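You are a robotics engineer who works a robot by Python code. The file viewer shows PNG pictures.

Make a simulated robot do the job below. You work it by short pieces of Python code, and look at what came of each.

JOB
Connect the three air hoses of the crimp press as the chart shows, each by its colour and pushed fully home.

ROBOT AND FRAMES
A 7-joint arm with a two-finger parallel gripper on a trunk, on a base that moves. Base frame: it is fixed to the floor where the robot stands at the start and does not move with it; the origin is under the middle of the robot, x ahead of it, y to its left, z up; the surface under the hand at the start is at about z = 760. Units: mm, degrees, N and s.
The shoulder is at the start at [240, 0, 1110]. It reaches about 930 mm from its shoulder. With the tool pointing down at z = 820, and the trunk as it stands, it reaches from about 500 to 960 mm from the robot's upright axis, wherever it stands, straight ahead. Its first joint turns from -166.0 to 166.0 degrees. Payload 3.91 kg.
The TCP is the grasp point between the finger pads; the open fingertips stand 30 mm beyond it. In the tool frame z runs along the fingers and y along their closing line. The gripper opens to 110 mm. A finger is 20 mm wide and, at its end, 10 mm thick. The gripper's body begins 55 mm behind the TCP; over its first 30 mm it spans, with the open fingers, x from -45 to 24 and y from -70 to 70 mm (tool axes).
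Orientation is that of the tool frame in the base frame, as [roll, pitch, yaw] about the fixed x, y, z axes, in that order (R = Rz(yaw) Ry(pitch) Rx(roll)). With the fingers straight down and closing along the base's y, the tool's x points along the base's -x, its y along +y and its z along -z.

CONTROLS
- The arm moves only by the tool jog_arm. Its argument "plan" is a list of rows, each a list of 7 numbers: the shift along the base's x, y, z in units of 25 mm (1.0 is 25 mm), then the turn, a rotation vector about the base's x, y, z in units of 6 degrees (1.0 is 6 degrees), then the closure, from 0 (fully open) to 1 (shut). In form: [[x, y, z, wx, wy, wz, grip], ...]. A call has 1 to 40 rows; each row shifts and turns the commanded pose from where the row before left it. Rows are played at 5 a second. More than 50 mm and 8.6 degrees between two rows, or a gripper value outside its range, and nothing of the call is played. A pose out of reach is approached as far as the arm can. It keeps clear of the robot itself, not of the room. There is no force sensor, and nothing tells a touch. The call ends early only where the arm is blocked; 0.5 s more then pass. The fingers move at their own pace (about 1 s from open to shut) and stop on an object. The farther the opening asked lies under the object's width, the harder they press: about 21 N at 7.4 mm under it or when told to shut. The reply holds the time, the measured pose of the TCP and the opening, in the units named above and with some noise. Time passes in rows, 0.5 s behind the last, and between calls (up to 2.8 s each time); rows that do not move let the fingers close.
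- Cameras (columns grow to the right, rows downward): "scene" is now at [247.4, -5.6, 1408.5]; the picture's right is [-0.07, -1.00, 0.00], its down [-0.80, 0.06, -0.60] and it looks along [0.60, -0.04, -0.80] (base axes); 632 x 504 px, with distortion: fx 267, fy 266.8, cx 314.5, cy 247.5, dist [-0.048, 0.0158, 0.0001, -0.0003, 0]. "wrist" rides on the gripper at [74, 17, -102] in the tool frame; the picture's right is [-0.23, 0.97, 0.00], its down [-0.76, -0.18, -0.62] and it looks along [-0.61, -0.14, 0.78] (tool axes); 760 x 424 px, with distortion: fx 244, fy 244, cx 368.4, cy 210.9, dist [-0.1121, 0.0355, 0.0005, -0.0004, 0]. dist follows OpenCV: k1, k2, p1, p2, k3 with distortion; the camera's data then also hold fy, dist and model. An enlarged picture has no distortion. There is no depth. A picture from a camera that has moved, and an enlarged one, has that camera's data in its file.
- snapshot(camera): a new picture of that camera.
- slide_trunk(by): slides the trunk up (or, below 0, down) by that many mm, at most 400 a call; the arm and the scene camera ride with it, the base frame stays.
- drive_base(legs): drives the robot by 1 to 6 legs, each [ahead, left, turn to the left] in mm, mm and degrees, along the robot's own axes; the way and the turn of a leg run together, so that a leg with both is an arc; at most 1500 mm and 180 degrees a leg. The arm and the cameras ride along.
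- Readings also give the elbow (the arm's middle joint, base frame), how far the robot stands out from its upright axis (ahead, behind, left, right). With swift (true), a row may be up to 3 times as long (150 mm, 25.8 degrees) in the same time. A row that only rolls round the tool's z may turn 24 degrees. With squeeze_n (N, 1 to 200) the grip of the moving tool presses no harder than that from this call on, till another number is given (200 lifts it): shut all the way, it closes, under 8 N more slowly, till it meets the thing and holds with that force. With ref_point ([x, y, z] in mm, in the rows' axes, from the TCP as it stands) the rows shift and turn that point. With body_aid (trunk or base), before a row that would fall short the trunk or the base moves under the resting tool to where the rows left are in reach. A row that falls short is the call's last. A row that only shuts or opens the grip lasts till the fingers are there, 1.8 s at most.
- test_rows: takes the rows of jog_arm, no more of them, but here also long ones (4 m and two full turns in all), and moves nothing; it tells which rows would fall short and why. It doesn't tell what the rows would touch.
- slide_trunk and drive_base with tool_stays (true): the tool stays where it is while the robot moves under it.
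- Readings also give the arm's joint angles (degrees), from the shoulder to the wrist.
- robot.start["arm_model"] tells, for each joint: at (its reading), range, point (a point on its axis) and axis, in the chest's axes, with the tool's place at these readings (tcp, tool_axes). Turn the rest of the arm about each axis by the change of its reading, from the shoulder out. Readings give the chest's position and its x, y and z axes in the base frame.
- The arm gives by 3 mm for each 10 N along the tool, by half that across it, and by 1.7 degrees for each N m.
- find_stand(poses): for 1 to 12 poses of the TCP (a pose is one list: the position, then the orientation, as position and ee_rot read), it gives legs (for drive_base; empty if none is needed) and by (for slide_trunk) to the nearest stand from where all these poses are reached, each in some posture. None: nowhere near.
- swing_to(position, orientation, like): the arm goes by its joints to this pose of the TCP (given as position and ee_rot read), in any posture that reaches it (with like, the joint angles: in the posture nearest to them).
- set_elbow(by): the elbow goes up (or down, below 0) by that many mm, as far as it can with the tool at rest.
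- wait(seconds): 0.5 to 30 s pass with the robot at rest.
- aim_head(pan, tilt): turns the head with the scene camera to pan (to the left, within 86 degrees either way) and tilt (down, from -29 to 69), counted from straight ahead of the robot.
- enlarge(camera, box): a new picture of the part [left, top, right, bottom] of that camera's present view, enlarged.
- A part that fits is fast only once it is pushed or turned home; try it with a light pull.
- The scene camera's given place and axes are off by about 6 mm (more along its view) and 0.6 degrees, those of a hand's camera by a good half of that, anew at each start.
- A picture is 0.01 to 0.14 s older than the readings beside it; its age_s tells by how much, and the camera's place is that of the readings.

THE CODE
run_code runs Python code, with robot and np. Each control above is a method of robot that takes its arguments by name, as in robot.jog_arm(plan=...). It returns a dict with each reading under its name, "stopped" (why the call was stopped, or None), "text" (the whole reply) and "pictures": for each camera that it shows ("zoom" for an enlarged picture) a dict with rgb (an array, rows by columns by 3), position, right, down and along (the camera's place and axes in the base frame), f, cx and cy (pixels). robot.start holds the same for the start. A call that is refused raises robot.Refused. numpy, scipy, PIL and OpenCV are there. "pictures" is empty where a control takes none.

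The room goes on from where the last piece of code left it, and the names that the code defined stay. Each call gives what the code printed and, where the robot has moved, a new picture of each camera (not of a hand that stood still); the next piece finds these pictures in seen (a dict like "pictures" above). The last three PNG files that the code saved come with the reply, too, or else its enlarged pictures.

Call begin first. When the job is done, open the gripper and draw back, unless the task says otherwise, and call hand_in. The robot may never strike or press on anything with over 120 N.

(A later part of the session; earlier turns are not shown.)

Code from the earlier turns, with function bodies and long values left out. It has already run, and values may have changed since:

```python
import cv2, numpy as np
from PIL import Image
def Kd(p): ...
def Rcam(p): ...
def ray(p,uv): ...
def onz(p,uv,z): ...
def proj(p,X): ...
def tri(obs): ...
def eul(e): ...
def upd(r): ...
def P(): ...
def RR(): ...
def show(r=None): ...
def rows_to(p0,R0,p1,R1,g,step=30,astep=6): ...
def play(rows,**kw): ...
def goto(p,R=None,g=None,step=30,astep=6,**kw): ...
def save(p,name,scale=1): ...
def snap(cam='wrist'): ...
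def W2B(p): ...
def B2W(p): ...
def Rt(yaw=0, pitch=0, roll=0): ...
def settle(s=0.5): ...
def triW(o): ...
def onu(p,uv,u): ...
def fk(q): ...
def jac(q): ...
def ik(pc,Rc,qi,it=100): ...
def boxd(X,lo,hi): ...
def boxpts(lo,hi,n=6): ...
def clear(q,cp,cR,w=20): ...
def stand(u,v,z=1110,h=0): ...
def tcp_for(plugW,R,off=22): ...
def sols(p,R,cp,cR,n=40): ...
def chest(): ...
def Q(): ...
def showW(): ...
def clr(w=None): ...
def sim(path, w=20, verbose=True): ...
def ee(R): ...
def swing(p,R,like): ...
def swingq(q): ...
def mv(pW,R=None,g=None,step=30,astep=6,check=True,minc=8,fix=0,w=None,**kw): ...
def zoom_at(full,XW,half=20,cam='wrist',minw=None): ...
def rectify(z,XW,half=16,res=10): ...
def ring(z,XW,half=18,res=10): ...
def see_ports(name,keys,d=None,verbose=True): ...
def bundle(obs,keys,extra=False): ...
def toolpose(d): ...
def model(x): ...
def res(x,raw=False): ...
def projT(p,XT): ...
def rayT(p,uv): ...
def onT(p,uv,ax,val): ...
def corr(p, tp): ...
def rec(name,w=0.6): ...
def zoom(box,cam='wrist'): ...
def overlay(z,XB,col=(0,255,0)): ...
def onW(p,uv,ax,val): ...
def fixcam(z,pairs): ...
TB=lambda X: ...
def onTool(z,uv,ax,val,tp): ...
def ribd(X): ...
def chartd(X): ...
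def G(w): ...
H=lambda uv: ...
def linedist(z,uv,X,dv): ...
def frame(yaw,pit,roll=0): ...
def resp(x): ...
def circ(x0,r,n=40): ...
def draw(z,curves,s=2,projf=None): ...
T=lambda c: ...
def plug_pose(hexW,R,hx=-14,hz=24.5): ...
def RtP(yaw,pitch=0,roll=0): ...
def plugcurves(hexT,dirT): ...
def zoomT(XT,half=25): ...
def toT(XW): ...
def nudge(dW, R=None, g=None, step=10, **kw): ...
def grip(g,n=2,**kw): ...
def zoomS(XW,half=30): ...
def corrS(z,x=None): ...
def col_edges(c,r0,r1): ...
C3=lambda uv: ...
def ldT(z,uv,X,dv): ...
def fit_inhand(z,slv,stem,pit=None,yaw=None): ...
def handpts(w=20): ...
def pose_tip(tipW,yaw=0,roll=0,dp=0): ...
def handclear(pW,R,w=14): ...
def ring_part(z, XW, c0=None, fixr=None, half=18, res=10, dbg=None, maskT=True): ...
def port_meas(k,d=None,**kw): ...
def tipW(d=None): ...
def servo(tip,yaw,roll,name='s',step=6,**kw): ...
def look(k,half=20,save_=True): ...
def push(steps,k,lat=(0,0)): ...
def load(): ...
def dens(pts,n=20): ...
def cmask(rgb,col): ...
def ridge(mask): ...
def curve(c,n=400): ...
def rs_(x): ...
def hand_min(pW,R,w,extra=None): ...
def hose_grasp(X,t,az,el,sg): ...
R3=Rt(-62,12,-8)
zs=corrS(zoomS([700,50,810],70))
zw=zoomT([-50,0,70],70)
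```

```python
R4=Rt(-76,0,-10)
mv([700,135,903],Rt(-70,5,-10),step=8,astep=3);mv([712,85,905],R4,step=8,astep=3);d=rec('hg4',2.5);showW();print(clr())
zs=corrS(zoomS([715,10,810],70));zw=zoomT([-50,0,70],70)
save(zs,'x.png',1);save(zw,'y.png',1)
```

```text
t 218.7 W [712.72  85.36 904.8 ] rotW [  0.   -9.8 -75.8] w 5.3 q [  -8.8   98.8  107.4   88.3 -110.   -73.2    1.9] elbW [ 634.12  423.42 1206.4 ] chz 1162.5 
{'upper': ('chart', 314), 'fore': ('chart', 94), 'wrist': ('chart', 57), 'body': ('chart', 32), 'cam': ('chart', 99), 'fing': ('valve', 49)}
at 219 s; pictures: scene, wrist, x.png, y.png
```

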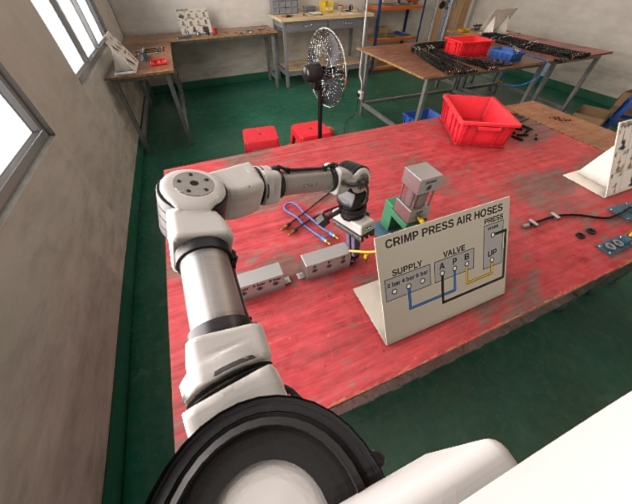

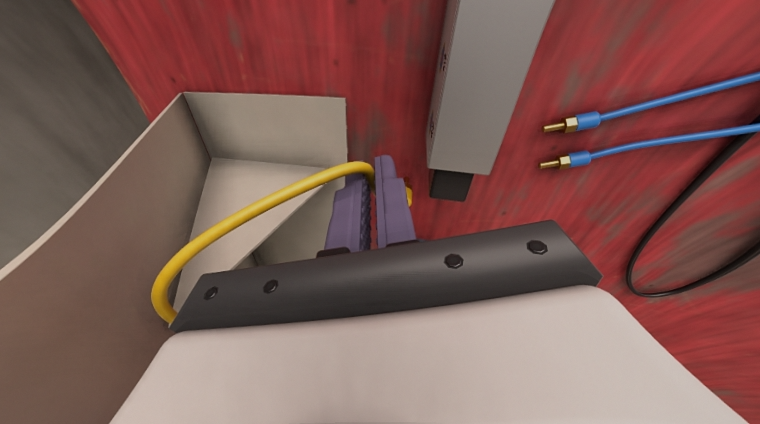

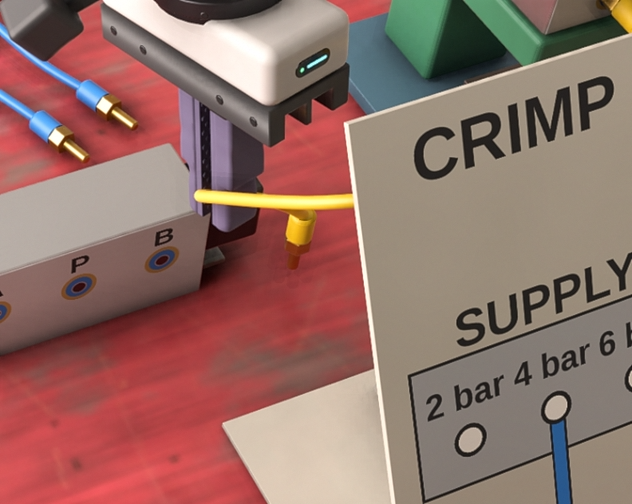

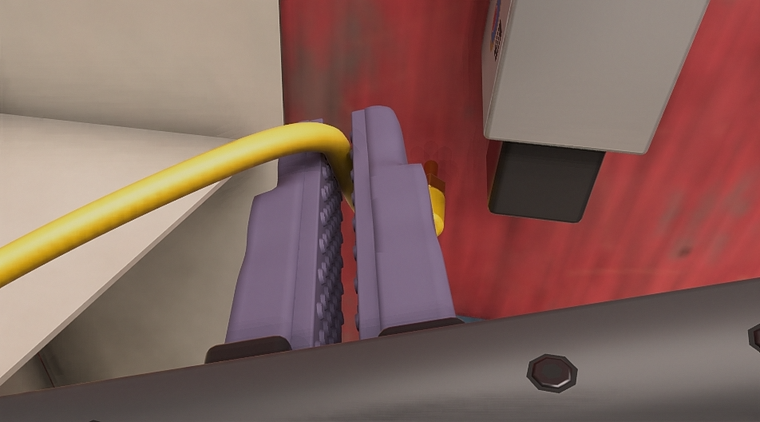

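```python
tipP,e=triW([(zs,(293,267)),(zw,(430,163))]);print(tipP,e,triW([(zs,(301,228)),(zw,(431,212))]))
dz=tipP[2]-761
dirn=np.array([-0.42,0.9,0])
nudge([0,0,-dz+2],step=4)
for h,v in [(12,-4),(12,-9),(10,-14),(7,-16),(4,-14)]:
    nudge(dirn*h+[0,0,v],step=5)
d=rec('hg5',1.0);showW();print(clr())
zs=corrS(zoomS([705,50,790],70));zw=zoomT([-50,0,60],70)
save(zs,'x.png',1.5);save(zw,'y.png',1.5)
```

```text
[731.4   18.29 774.29] [0.3, 0.3] (array([733.57,  16.32, 805.48]), [0.7, 0.7])
t 225.8 W [695.1  124.23 837.7 ] rotW [  0.   -9.8 -75.8] w 5.3 q [ -13.4   95.2  112.7   94.5 -104.4  -66.7    0.4] elbW [ 634.31  451.62 1180.7 ] chz 1160.3 
{'upper': ('supply', 307), 'fore': ('chart', 58), 'wrist': ('chart', 55), 'body': ('valve', 49), 'cam': ('valve', 93), 'fing': ('valve', 31)}
at 226 s; pictures: scene, wrist, x.png, y.png
```

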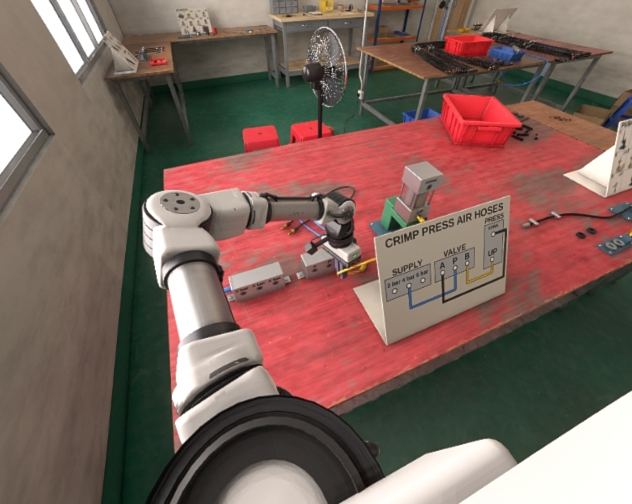

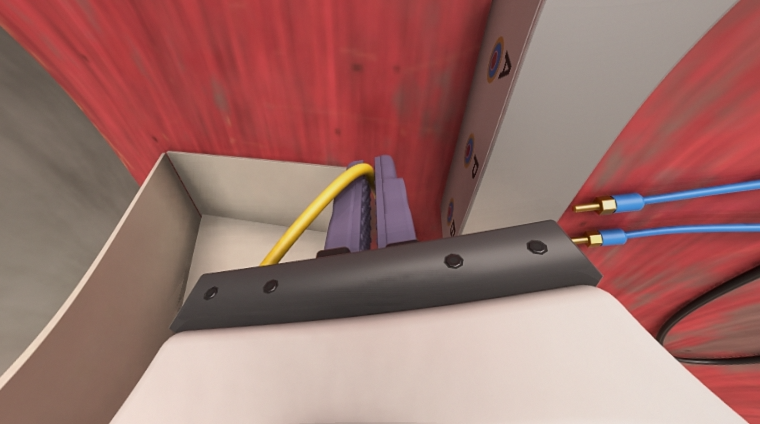

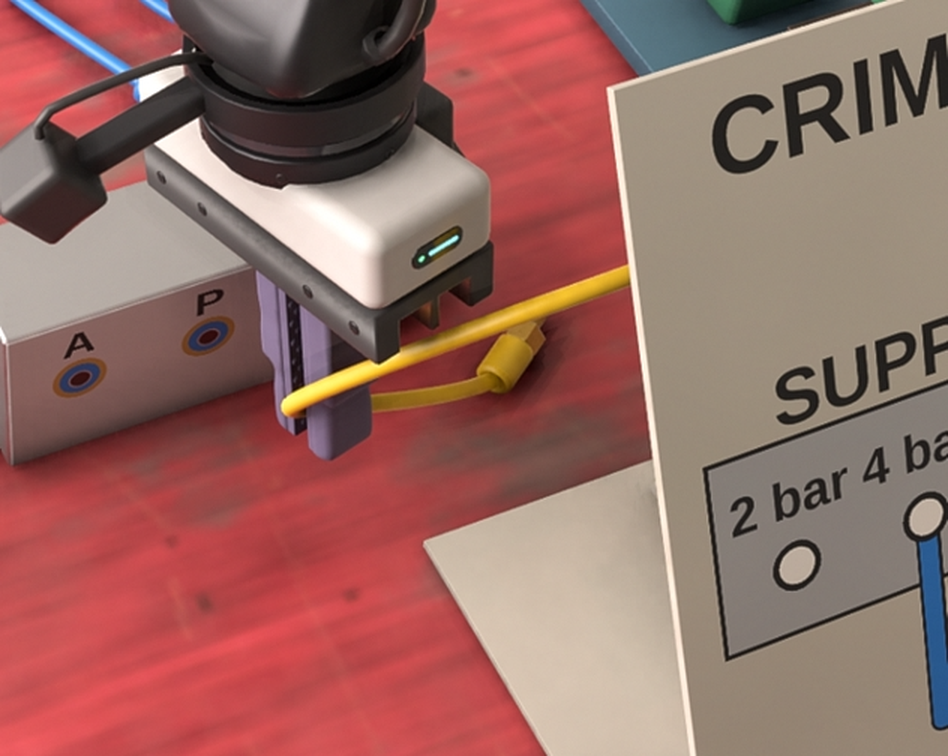

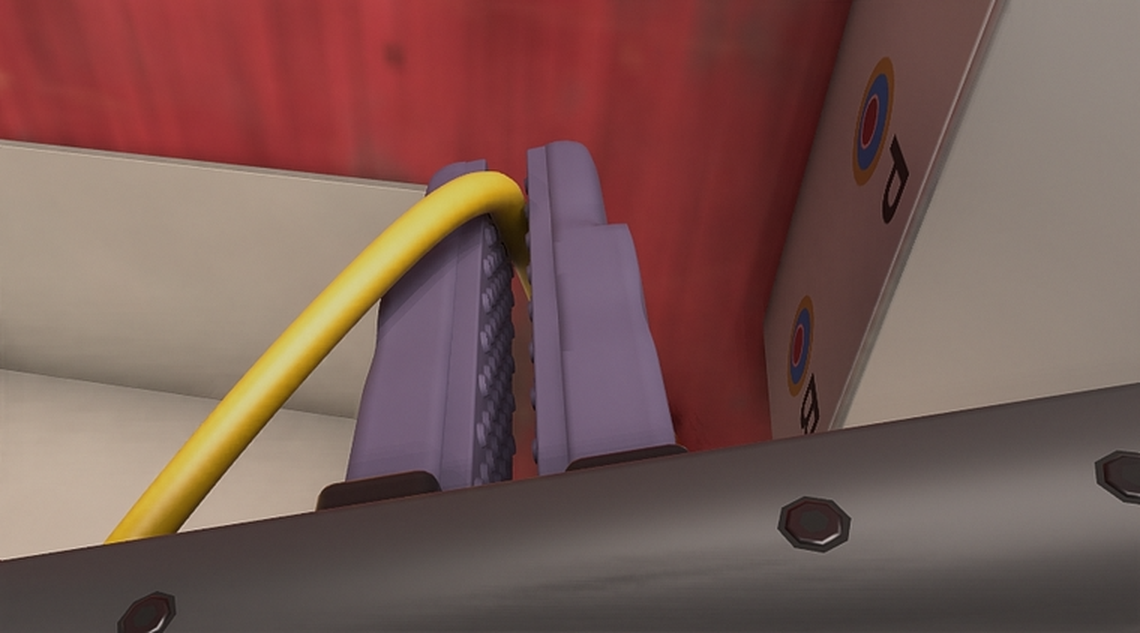

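```python
mv([693,128,802],Rt(-76,0,-6),step=6,astep=2,minc=5);rec('s');showW();print(clr())
zs=corrS(zoomS([705,50,790],70));save(zs,'x.png',1)
for w in (10,14,18,24): grip(G(w),3)
d=rec('hg6',2.0);showW()
zs=corrS(zoomS([705,50,790],70));save(zs,'y.png',1.5)
```

```text
t 228.0 W [694.08 129.37 803.4 ] rotW [ -0.3   -6.   -76.13] w 5.3 q [-12.4  92.3 116.5  94.9 -97.  -62.7  -2.8] elbW [ 636.15  449.48 1166.8 ] chz 1168.4 
{'upper': ('supply', 295), 'fore': ('chart', 44), 'wrist': ('valve', 47), 'body': ('valve', 17), 'cam': ('valve', 63), 'fing': ('table', 11)}
t 234.9 W [694.35 128.51 802.1 ] rotW [ -0.3   -6.1  -76.13] w 23.2 q [-12.5  92.1 116.5  94.8 -96.9 -62.6  -2.8] elbW [ 637.27  450.58 1165.9 ] chz 1168.4
at 235 s; pictures: scene, wrist, x.png, y.png
```

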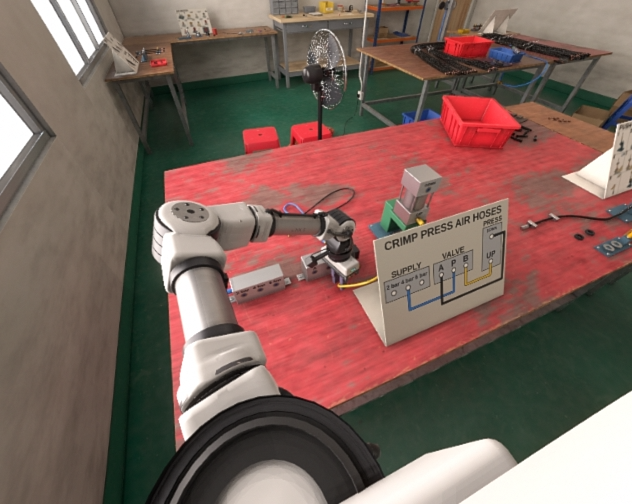

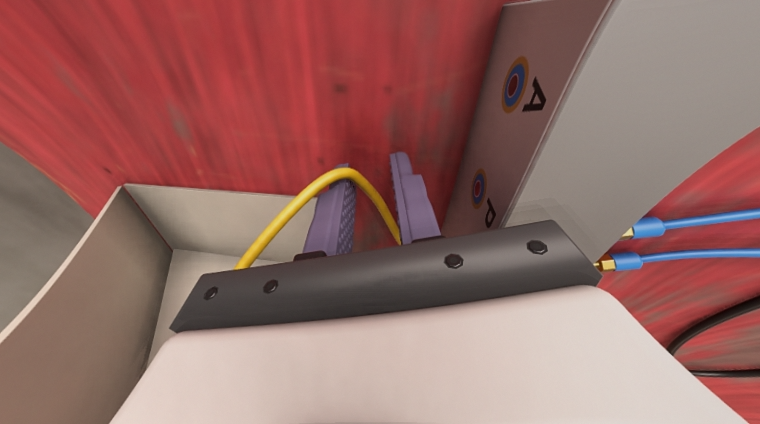

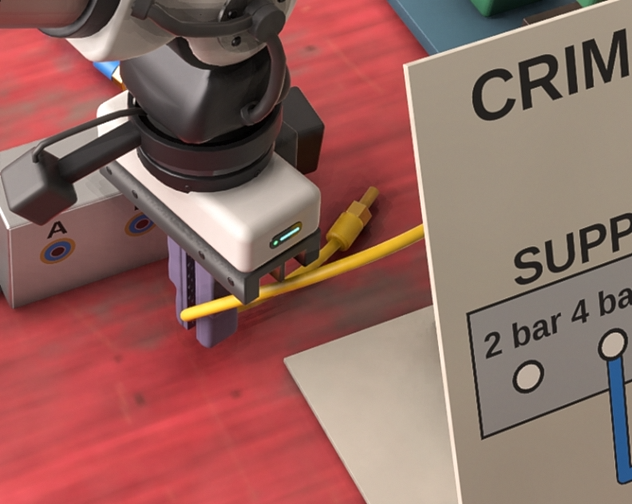

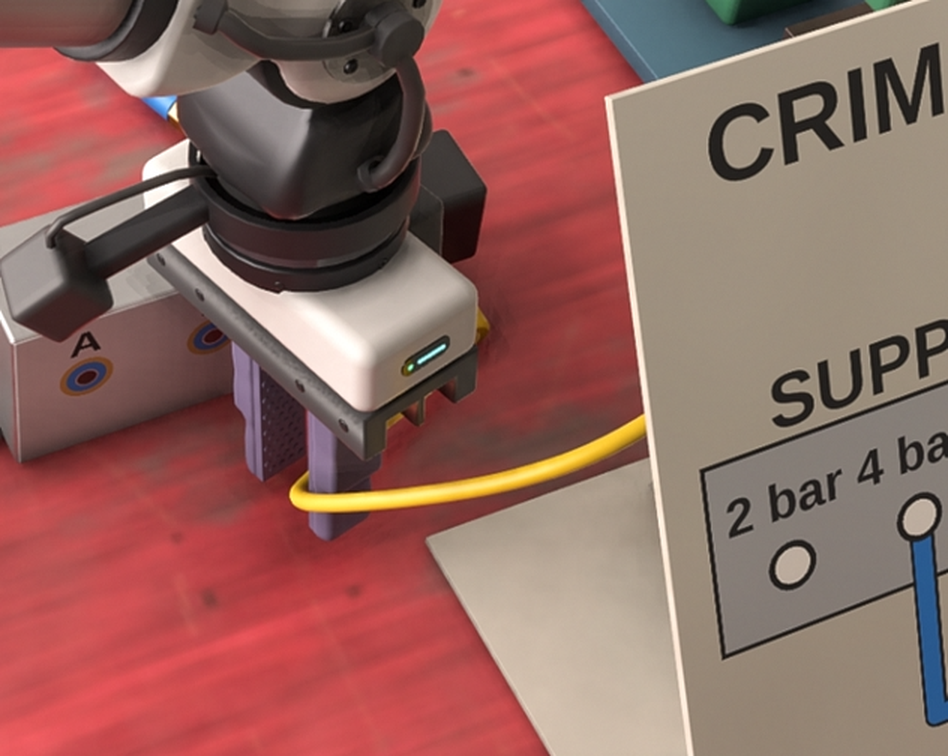

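```python
mv([690,100,802],Rt(-70,0,-4),step=4,astep=2,minc=5);d=rec('hg7',1.0);showW();print(clr())
save(d['full'],'x.png',1)
zs=corrS(zoomS([705,50,790],70));save(zs,'y.png',1.5)
```

```text
t 238.0 W [688.45 100.46 802.2 ] rotW [  0.2   -4.2  -69.99] w 23.4 q [ -8.2  91.8 116.2  93.2 -95.  -63.  -12.6] elbW [ 637.23  421.9  1163.  ] chz 1168.4 
{'upper': ('supply', 292), 'fore': ('chart', 25), 'wrist': ('chart', 28), 'body': ('valve', 18), 'cam': ('valve', 72), 'fing': ('foot', 9)}
at 238 s; pictures: scene, wrist, x.png, y.png
```

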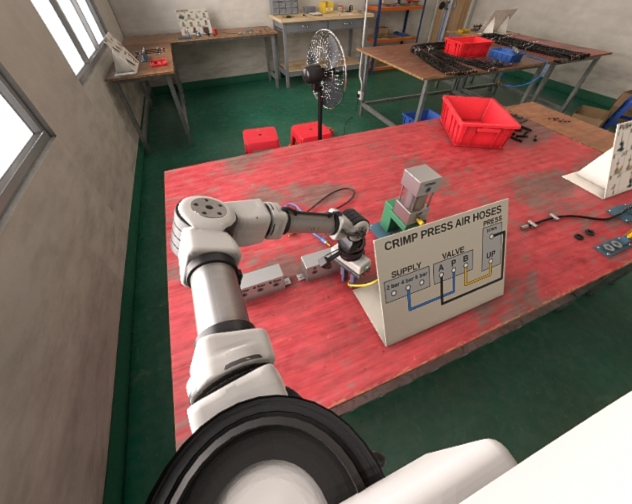

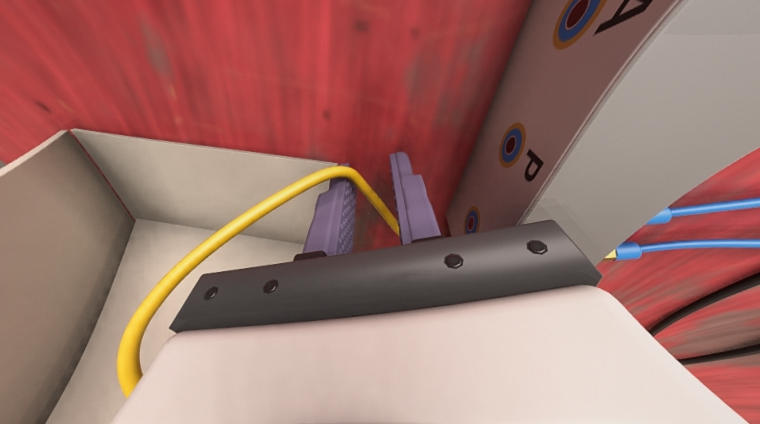

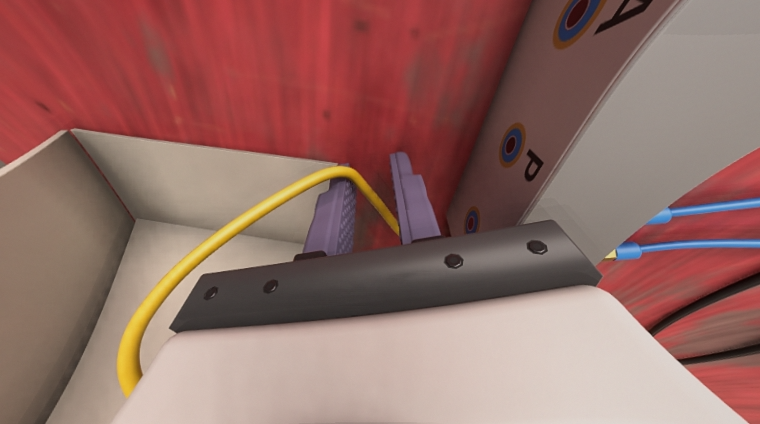

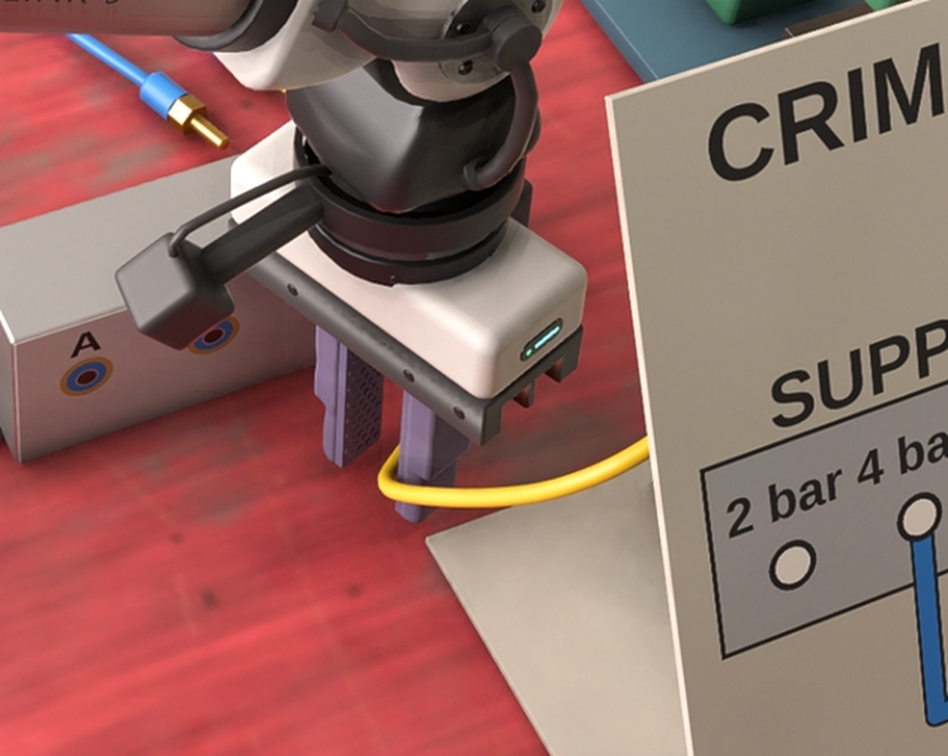

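```python
mv([697,70,802],Rt(-62,0,-4),step=4,astep=2,minc=5,g=G(30));d=rec('hg8',1.0);showW();print(clr())
zs=corrS(zoomS([705,50,790],70));save(zs,'y.png',1.5)
```

```text
t 240.9 W [696.59  70.52 799.8 ] rotW [  0.   -3.8 -62.1] w 30.4 q [ -4.   90.6 115.6  87.8 -95.8 -63.1 -19.5] elbW [ 639.47  392.68 1160.7 ] chz 1170.1 
{'upper': ('chart', 270), 'fore': ('chart', 25), 'wrist': ('chart', 36), 'body': ('valve', 18), 'cam': ('valve', 73), 'fing': ('table', 8)}
at 241 s; pictures: scene, wrist, y.png
```

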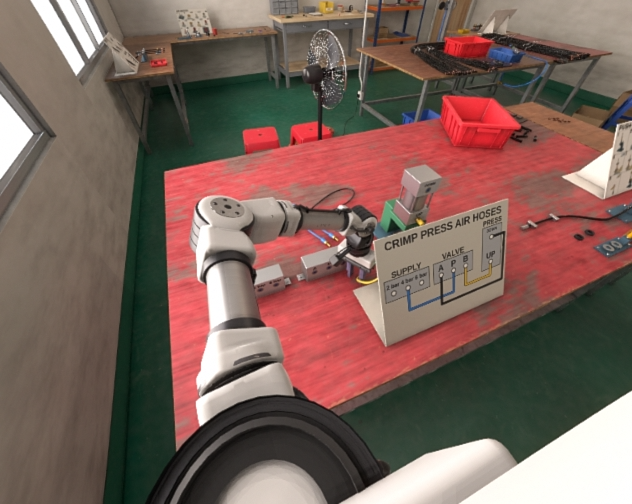

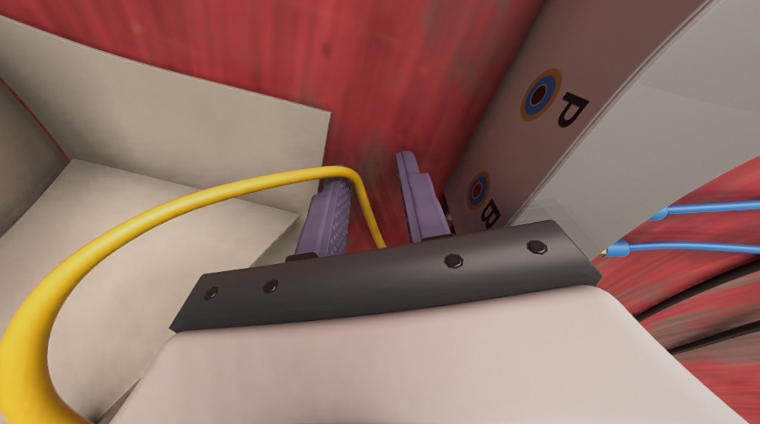

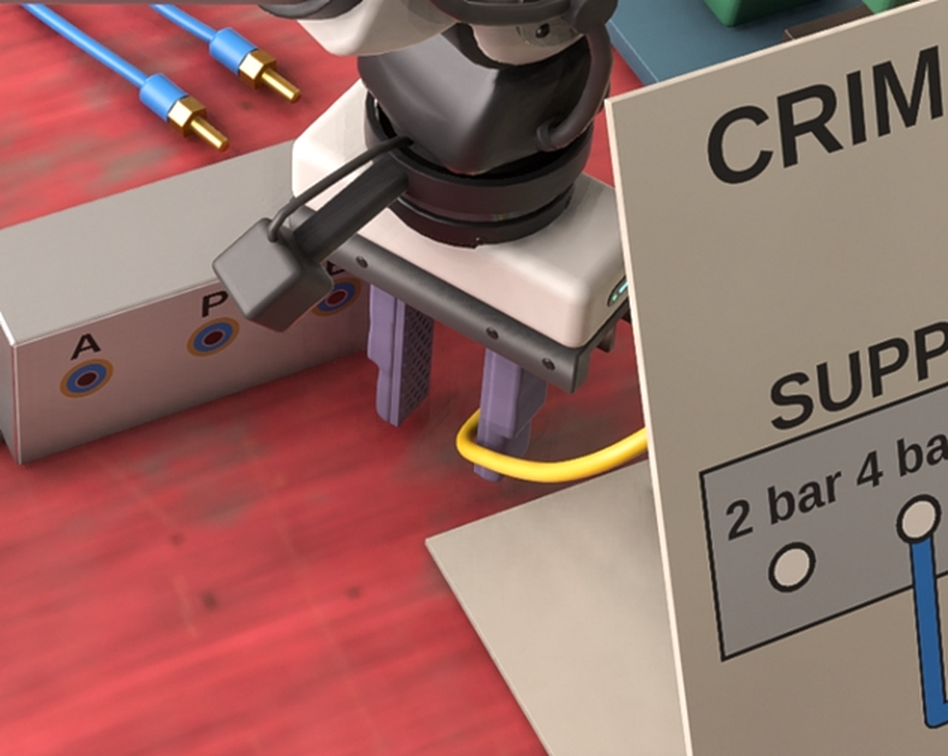

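```python
z0=zoomT([5,-15,22],35);save(z0,'x.png',1)
mv([699,68,830],Rt(-62,0,-4),step=4,astep=2,minc=5,g=G(40));d=rec('hg9',1.0);showW();print(clr())
zs=corrS(zoomS([705,50,790],70));save(zs,'y.png',1.5)
```

```text
t 243.7 W [698.46  67.97 831.2 ] rotW [  0.   -3.8 -62.1] w 40.5 q [ -4.6  93.7 113.8  89.3 -98.4 -65.  -19.4] elbW [ 639.54  398.69 1178.8 ] chz 1166.7 
{'upper': ('chart', 281), 'fore': ('chart', 30), 'wrist': ('chart', 35), 'body': ('rib', 33), 'cam': ('chart', 81), 'fing': ('valve', 10)}
at 244 s; pictures: scene, wrist, x.png, y.png
```

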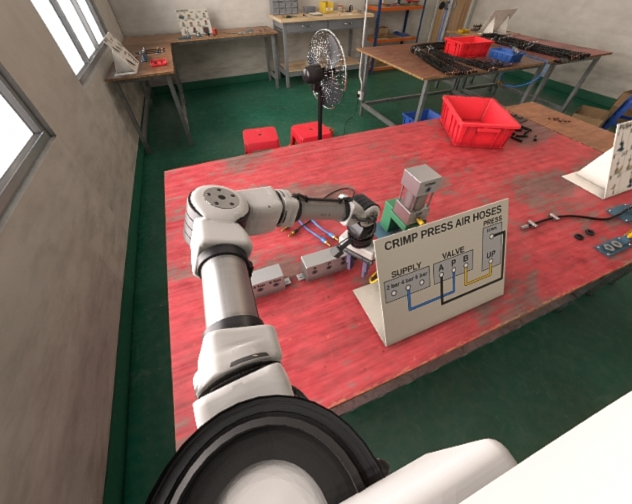

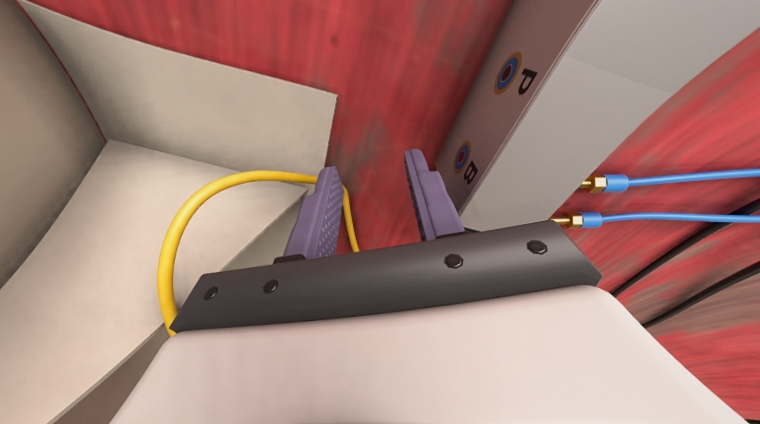

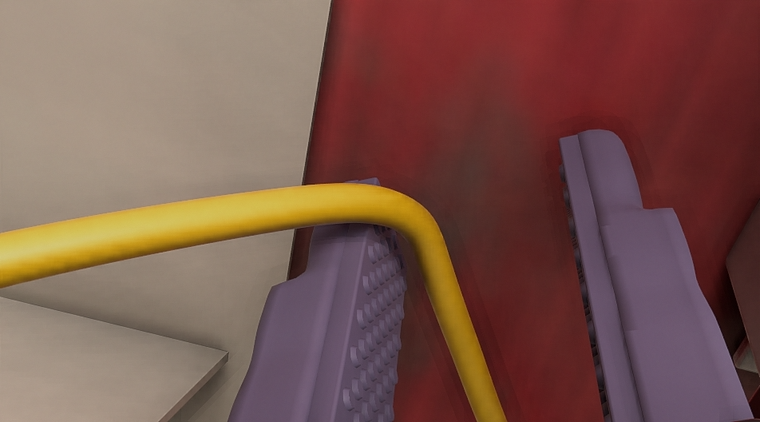

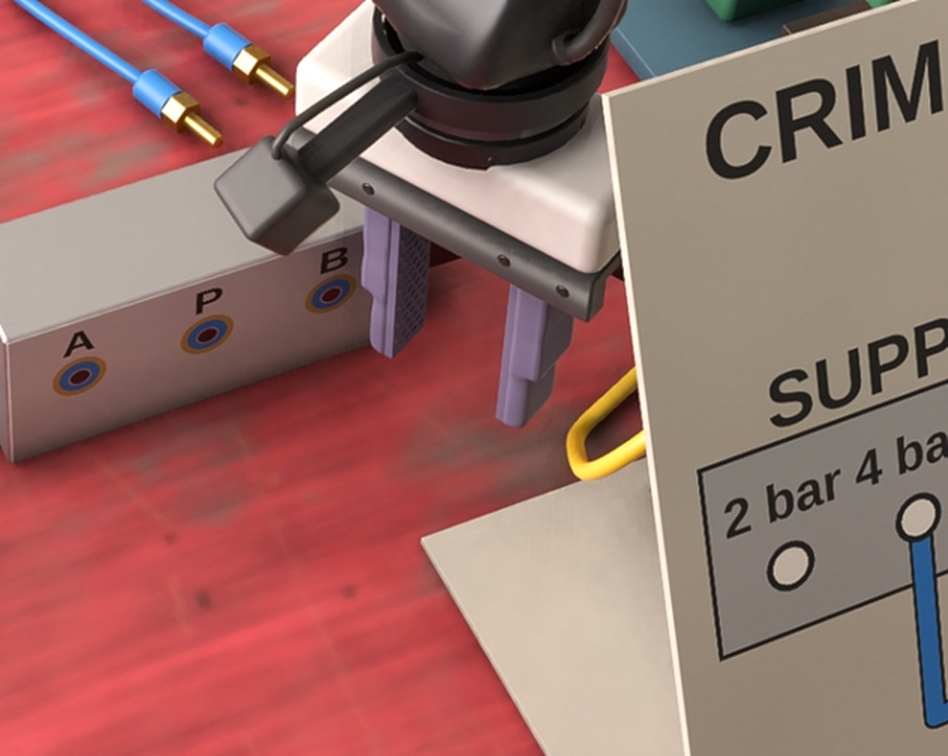

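```python
mv([712,50,870],Rt(-65,0,-6),step=10,minc=5);mv([716,-15,870],Rt(-70,0,-4),step=10,minc=5);d=rec('p1',1.0);showW();print(clr())
save(d['full'],'x.png',2)
```

```text
t 248.5 W [715.56 -15.39 870.8 ] rotW [  0.3   -4.2  -70.38] w 40.5 q [   7.3   91.7  107.1   72.4 -101.4  -73.9   -7.1] elbW [ 627.07  324.   1167.4 ] chz 1166.7 
{'upper': ('chart', 210), 'fore': ('chart', 55), 'wrist': ('chart', 52), 'body': ('chart', 37), 'cam': ('chart', 72), 'fing': ('valve', 33)}
at 249 s; pictures: scene, wrist, x.png
```

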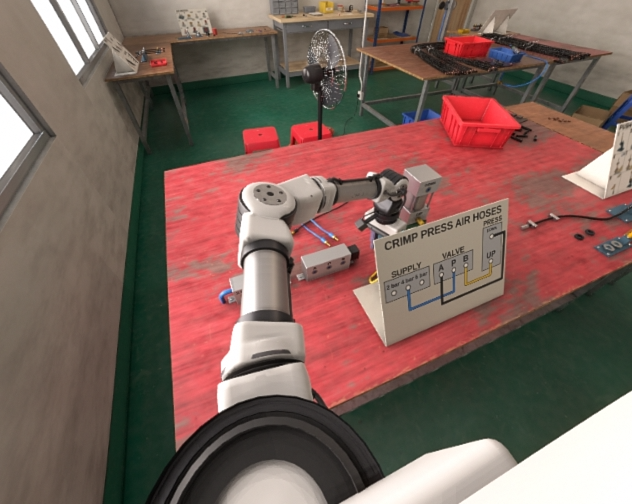

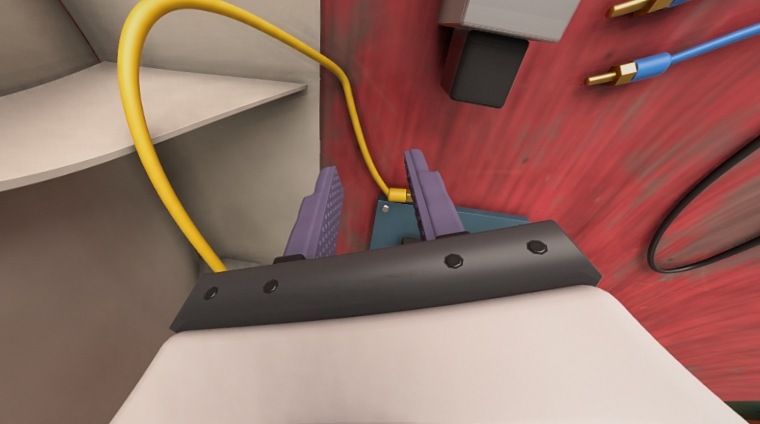

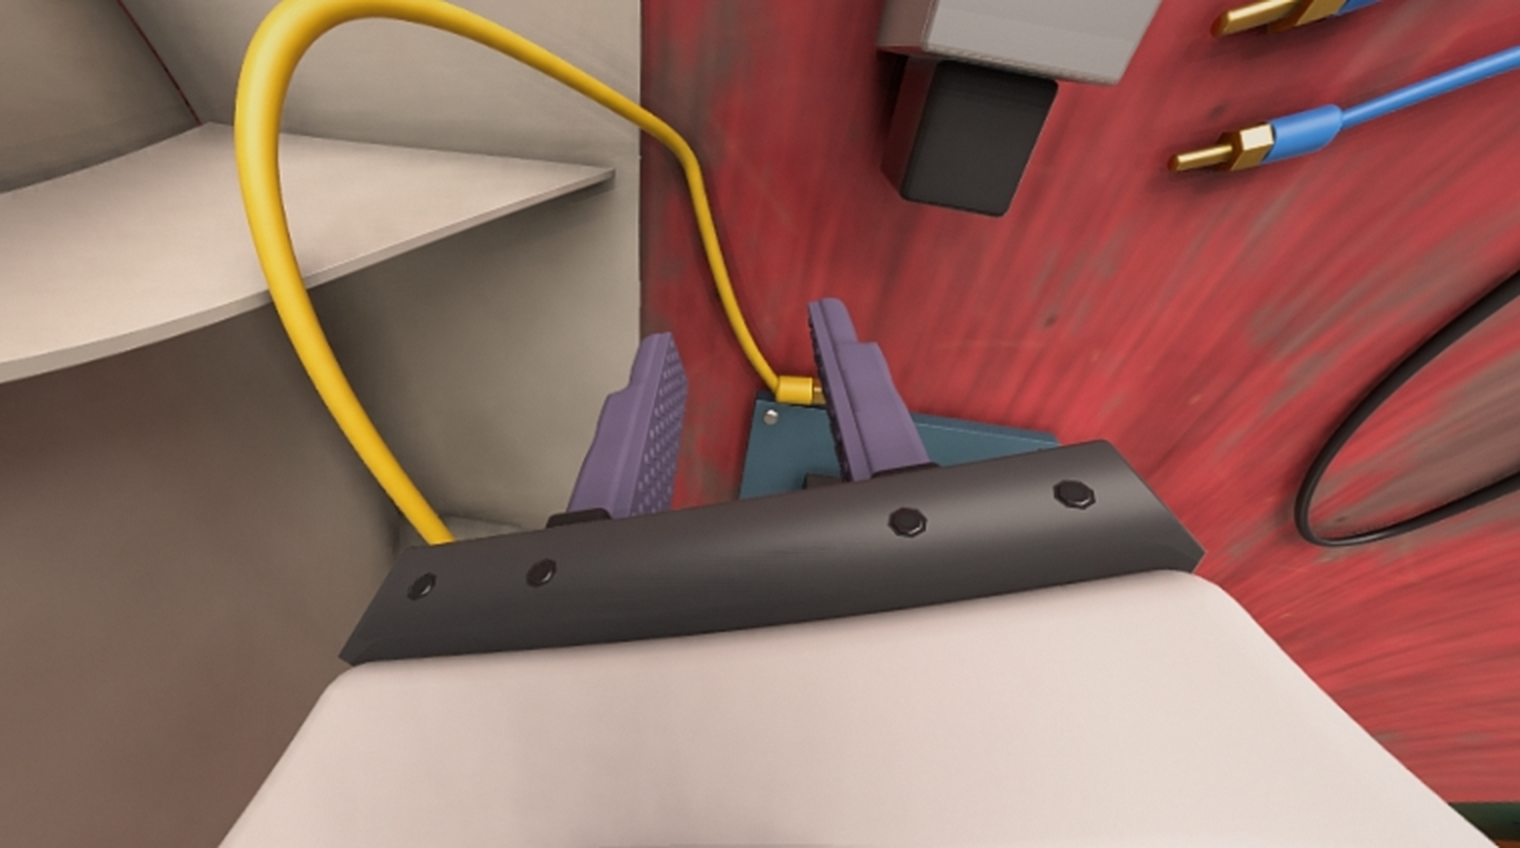

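```python
zA=zoom([280,40,500,220])
settle(10);d=rec('p1b');zA2=zoom([280,40,500,220])
mv([705,-5,860],Rt(-35,12,-10),step=10,minc=5);d=rec('p2',1.0);showW();print(clr())
zB=zoom_at(d['full'],np.array([710,-40,768]),60)
Image.fromarray(np.vstack([np.hstack([zA['rgb'],zA2['rgb']])])).save('x.png');save(zB,'y.png',2)
```

```text
t 262.5 W [707.93  -4.71 858.9 ] rotW [-12.19 -10.17 -34.69] w 40.5 q [ -2.7  94.3 109.9  90.9 -89.9 -54.6 -55.2] elbW [ 637.36  385.18 1175.2 ] chz 1161.9 
{'upper': ('chart', 270), 'fore': ('chart', 20), 'wrist': ('chart', 17), 'body': ('chart', 29), 'cam': ('chart', 24), 'fing': ('valve', 28)}
at 263 s; pictures: scene, wrist, x.png, y.png
```

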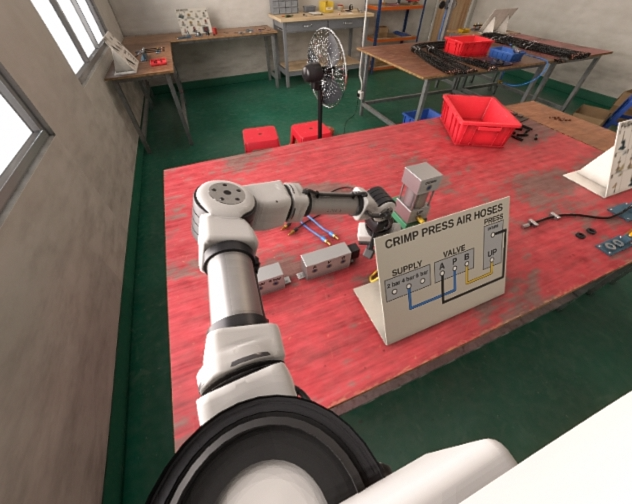

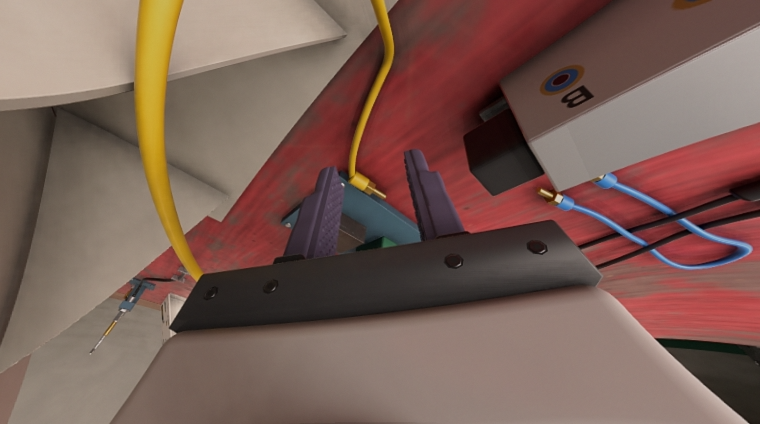

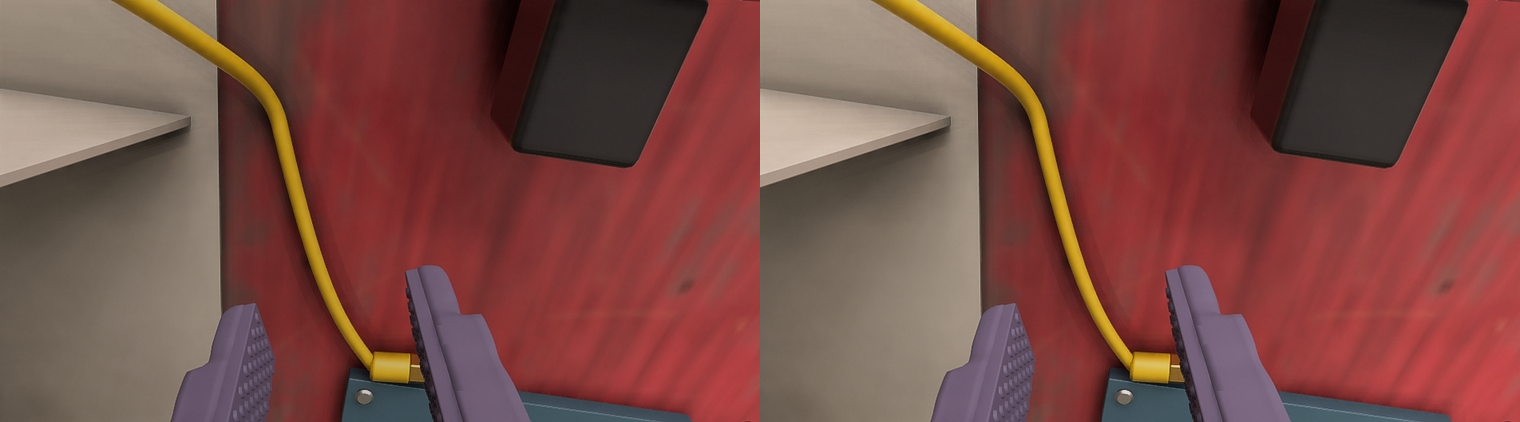

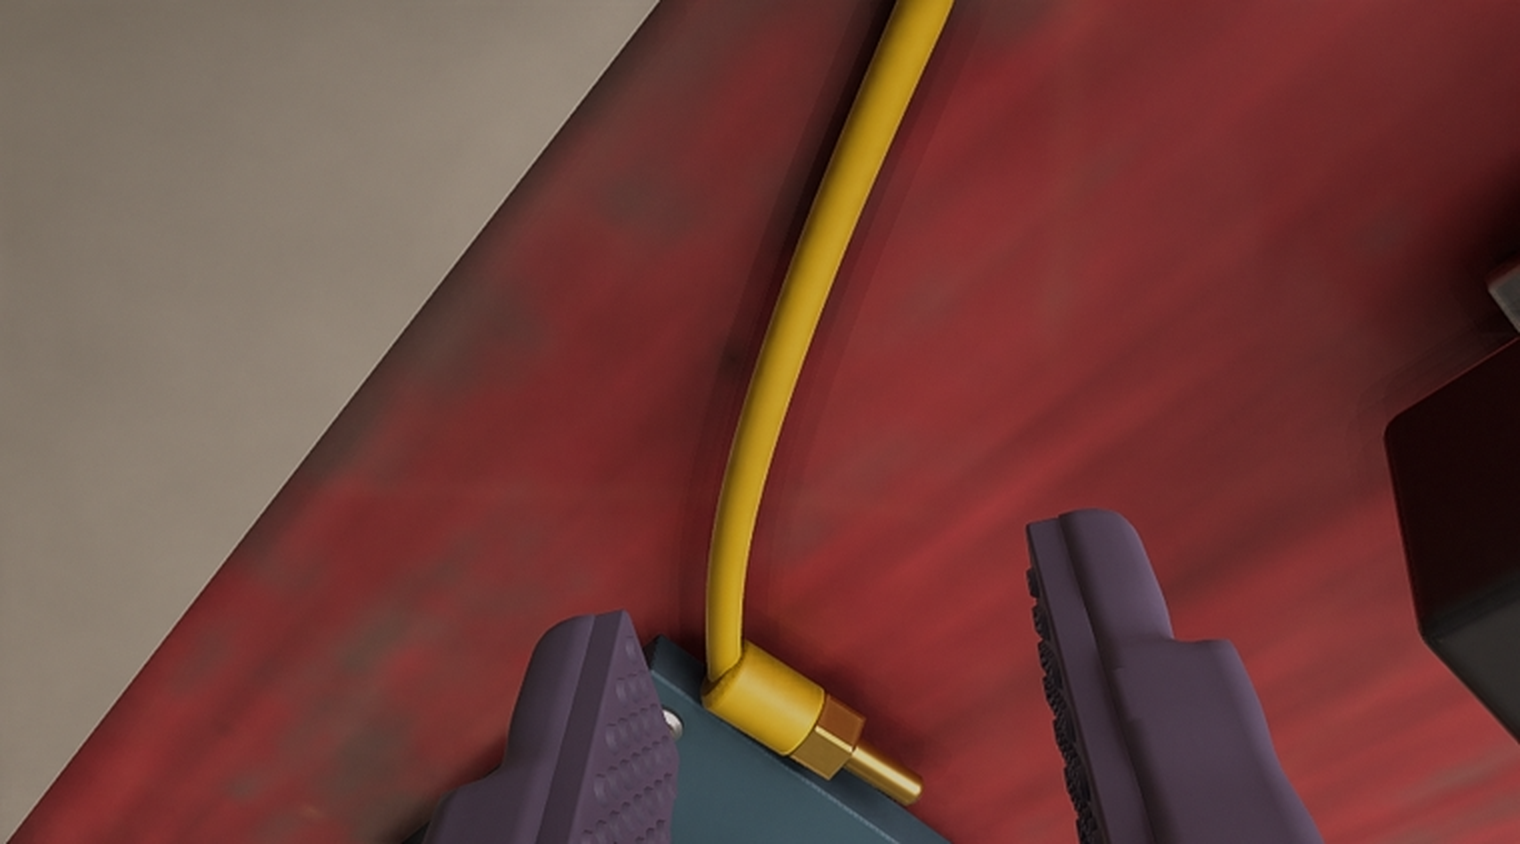

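```python
Bc=dens([H(p) for p in [(925,0),(850,170),(790,340),(750,460),(728,560),(725,660),(722,685)]],20)
for uv in [(275,105),(288,170),(305,235),(328,300),(350,338),(373,366)]:
    print(uv,onW(zA,uv,2,763),end=' ')
    best=min((tri([(zA,uv),(zB,tuple(a))]) for a in Bc),key=lambda t:t[1][0]+t[1][1]);print(B2W(best[0]),best[1])
print([onW(zB,H(p),2,763) for p in [(850,170),(790,340),(750,460),(728,560)]])
print('plug',onW(zB,H((722,672)),2,767),onW(zB,H((917,792)),2,767),'plate',onW(zB,H((652,655)),2,768))
```

```text
(275, 105) [683.09  20.32 763.  ] [683.87  20.64 772.45] [1.6, 1.6]
(288, 170) [689.12  -0.87 763.  ] [689.98   1.38 770.8 ] [0.1, 0.1]
(305, 235) [697.71 -25.13 763.  ] [698.71 -19.42 777.01] [0.1, 0.1]
(328, 300) [710.37 -53.05 763.  ] [710.58 -43.45 780.64] [0.1, 0.1]
(350, 338) [722.71 -70.98 763.  ] [721.96 -60.36 779.7 ] [0.0, 0.0]
(373, 366) [735.82 -84.83 763.  ] [735.02 -79.72 770.32] [0.0, 0.0]
[array([692.72,  -4.24, 763.  ]), array([703.1 , -27.53, 763.  ]), array([712.2 , -47.12, 763.  ]), array([722.31, -64.78, 763.  ])]
plug [735.78 -81.81 767.  ] [779.91 -77.74 767.  ] plate [724.66 -87.14 768.  ]
at 263 s; pictures: none, as the robot has not moved
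```

```python
Rp=Rt(-62,10,-5);Xp=np.array([710.5,-43.5,762.0])
def fingers_at(XW,R,w=28):
    # TCP so that lowest finger corner is at XW z and the grasp line passes over XW
    f=B2W(R.apply(handpts(w)['fing']));p=np.array(XW)-B2W(R.apply([0,0,20]));p[2]=XW[2]-f[:,2].min();return p
pp=fingers_at(Xp+[0,0,2],Rp);print(pp,handclear(pp,Rp,28))
sim([(W2B(pp+[0,8,55]),Rp),(W2B(pp),Rp)],28)
mv(pp+[0,8,55],Rp,g=G(28),step=10,w=28);mv(pp+[0,0,12],Rp,step=8,minc=3);d=rec('p3');showW();print(clr())
z=zoomT([-10,0,22],45);save(z,'x.png',1.5)
```

```text
[710.39 -39.63 797.25] {'body': ('valve', 15), 'cam': ('valve', 55), 'fing': ('table', 4)}
sim ok True {'upper': ('chart', 196), 'fore': ('chart', 8), 'wrist': ('chart', 22), 'body': ('valve', 15), 'cam': ('chart', 33), 'fing': ('table', 4)} q [  6.67  86.59 111.14  75.06 -93.59 -57.61 -19.89]
t 266.9 W [712.04 -38.79 809.  ] rotW [ -9.85  -5.52 -62.16] w 27.8 q [  5.7  85.8 108.1  75.5 -92.3 -60.4 -19.6] elbW [ 628.15  332.75 1123.6 ] chz 1161.9 
{'upper': ('chart', 199), 'fore': ('chart', 12), 'wrist': ('chart', 37), 'body': ('valve', 24), 'cam': ('rib', 61), 'fing': ('table', 16)}
at 267 s; pictures: scene, wrist, x.png
```

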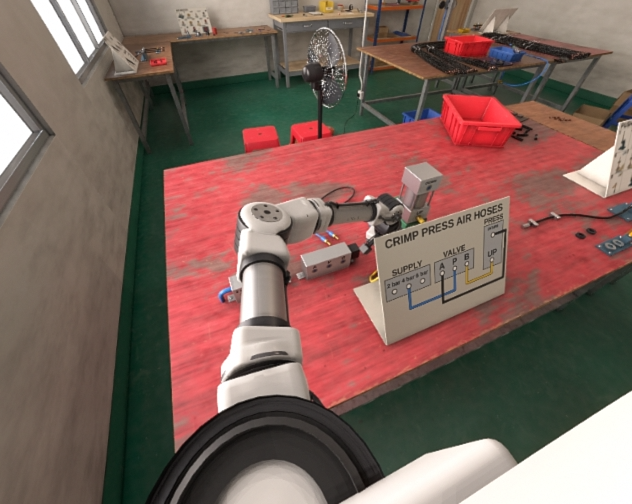

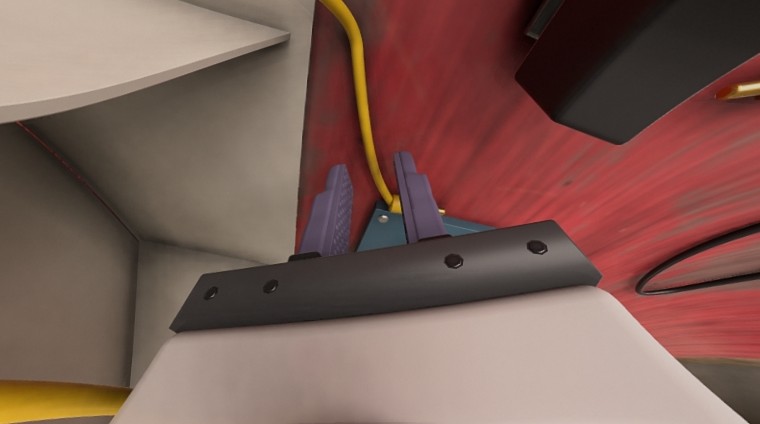

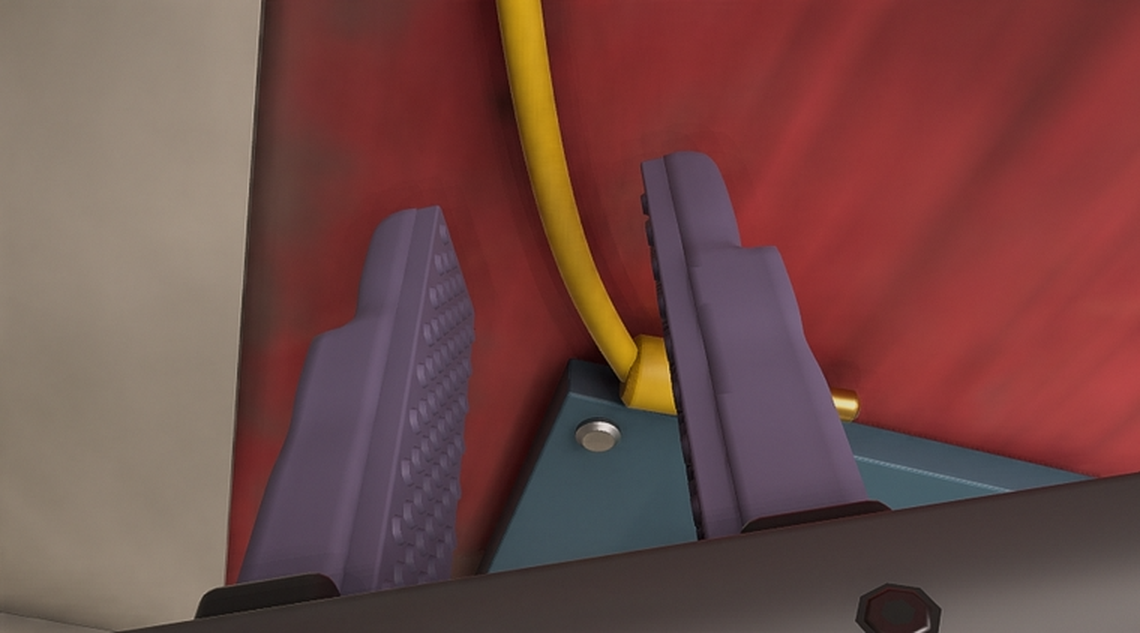

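```python
for uv in [(519,20),(530,120),(552,220),(585,300)]:
    uv=(uv[0]/1.5,uv[1]/1.5)
    best=min((tri([(z,uv),(zB,tuple(a))]) for a in Bc),key=lambda t:t[1][0]+t[1][1]);print(B2W(best[0]),best[1],toT(B2W(best[0])))
# width of hose as depth cue
m=cmask(z['rgb'],'y')
for row in (20,80,140):
    c=np.where(m[row,250:450])[0]+250;o,v1=ray(z,(c.min()-0.5,row));o,v2=ray(z,(c.max()+0.5,row));a=np.arccos(v1@v2)
    print(row,len(c),B2W(o+(v1+v2)/2*6/a))
Rp2=Rt(-62,3,-3);pp2=fingers_at(Xp+[0,0,-0.5],Rp2,20);print(pp2,handclear(pp2,Rp2,20));sim([(W2B(pp2),Rp2)],20)
```

```text
[699.15 -19.41 767.  ] [0.3, 0.3] [29.72  2.3  37.17]
[703.9  -30.33 773.41] [0.1, 0.1] [16.94  0.78 32.99]
[711.33 -45.06 775.17] [0.0, 0.0] [ 0.4   0.27 34.12]
[721.45 -61.42 772.65] [0.2, 0.2] [-18.1    1.79  39.75]
20 26 [701.24 -29.97 750.95]
80 24 [707.71 -45.35 750.1 ]
140 20 [719.03 -74.72 734.3 ]
[710.93 -42.09 792.99] {'body': ('valve', 23), 'cam': ('rib', 55), 'fing': ('table', 1)}
sim ok True {'upper': ('chart', 166), 'fore': ('chart', 4), 'wrist': ('chart', 40), 'body': ('valve', 22), 'cam': ('rib', 55), 'fing': ('table', 2)} q [ 11.28  84.88 109.38  67.82 -94.69 -66.39 -16.95]
at 267 s; pictures: none, as the robot has not moved
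```

```python
upd(robot.set_elbow(by=30));showW();print(clr())
mv(pp+[0.5,-1,-1],Rt(-62,7,-4),step=4,minc=0);rec('s');showW();print(clr())
grip(1.0,3,squeeze_n=15);d=rec('p4',1.0);showW()
z=zoomT([-10,0,22],45);save(z,'x.png',1.5)
```

```text
t 267.8 W [711.43 -39.51 810.1 ] rotW [ -9.85  -5.52 -62.06] w 27.8 q [   8.1   92.5  116.4   76.  -101.7  -54.1  -18.8] elbW [ 628.9   320.92 1157.  ] chz 1157.0 
{'upper': ('chart', 202), 'fore': ('chart', 15), 'wrist': ('chart', 36), 'body': ('valve', 25), 'cam': ('rib', 60), 'fing': ('table', 17)}
t 269.5 W [709.47 -40.25 795.  ] rotW [ -6.81  -3.77 -61.85] w 27.8 q [  10.6   91.1  117.2   72.7 -101.5  -56.8  -18.5] elbW [ 626.21  306.08 1148.7 ] chz 1157.1 
{'upper': ('chart', 185), 'fore': ('chart', 7), 'wrist': ('chart', 37), 'body': ('valve', 19), 'cam': ('rib', 54), 'fing': ('table', 3)}
t 272.7 W [709.47 -40.25 795.1 ] rotW [ -6.81  -3.77 -61.85] w 5.2 q [  10.6   91.2  117.2   72.7 -101.5  -56.8  -18.5] elbW [ 626.21  306.08 1148.7 ] chz 1157.1
at 273 s; pictures: scene, wrist, x.png
```

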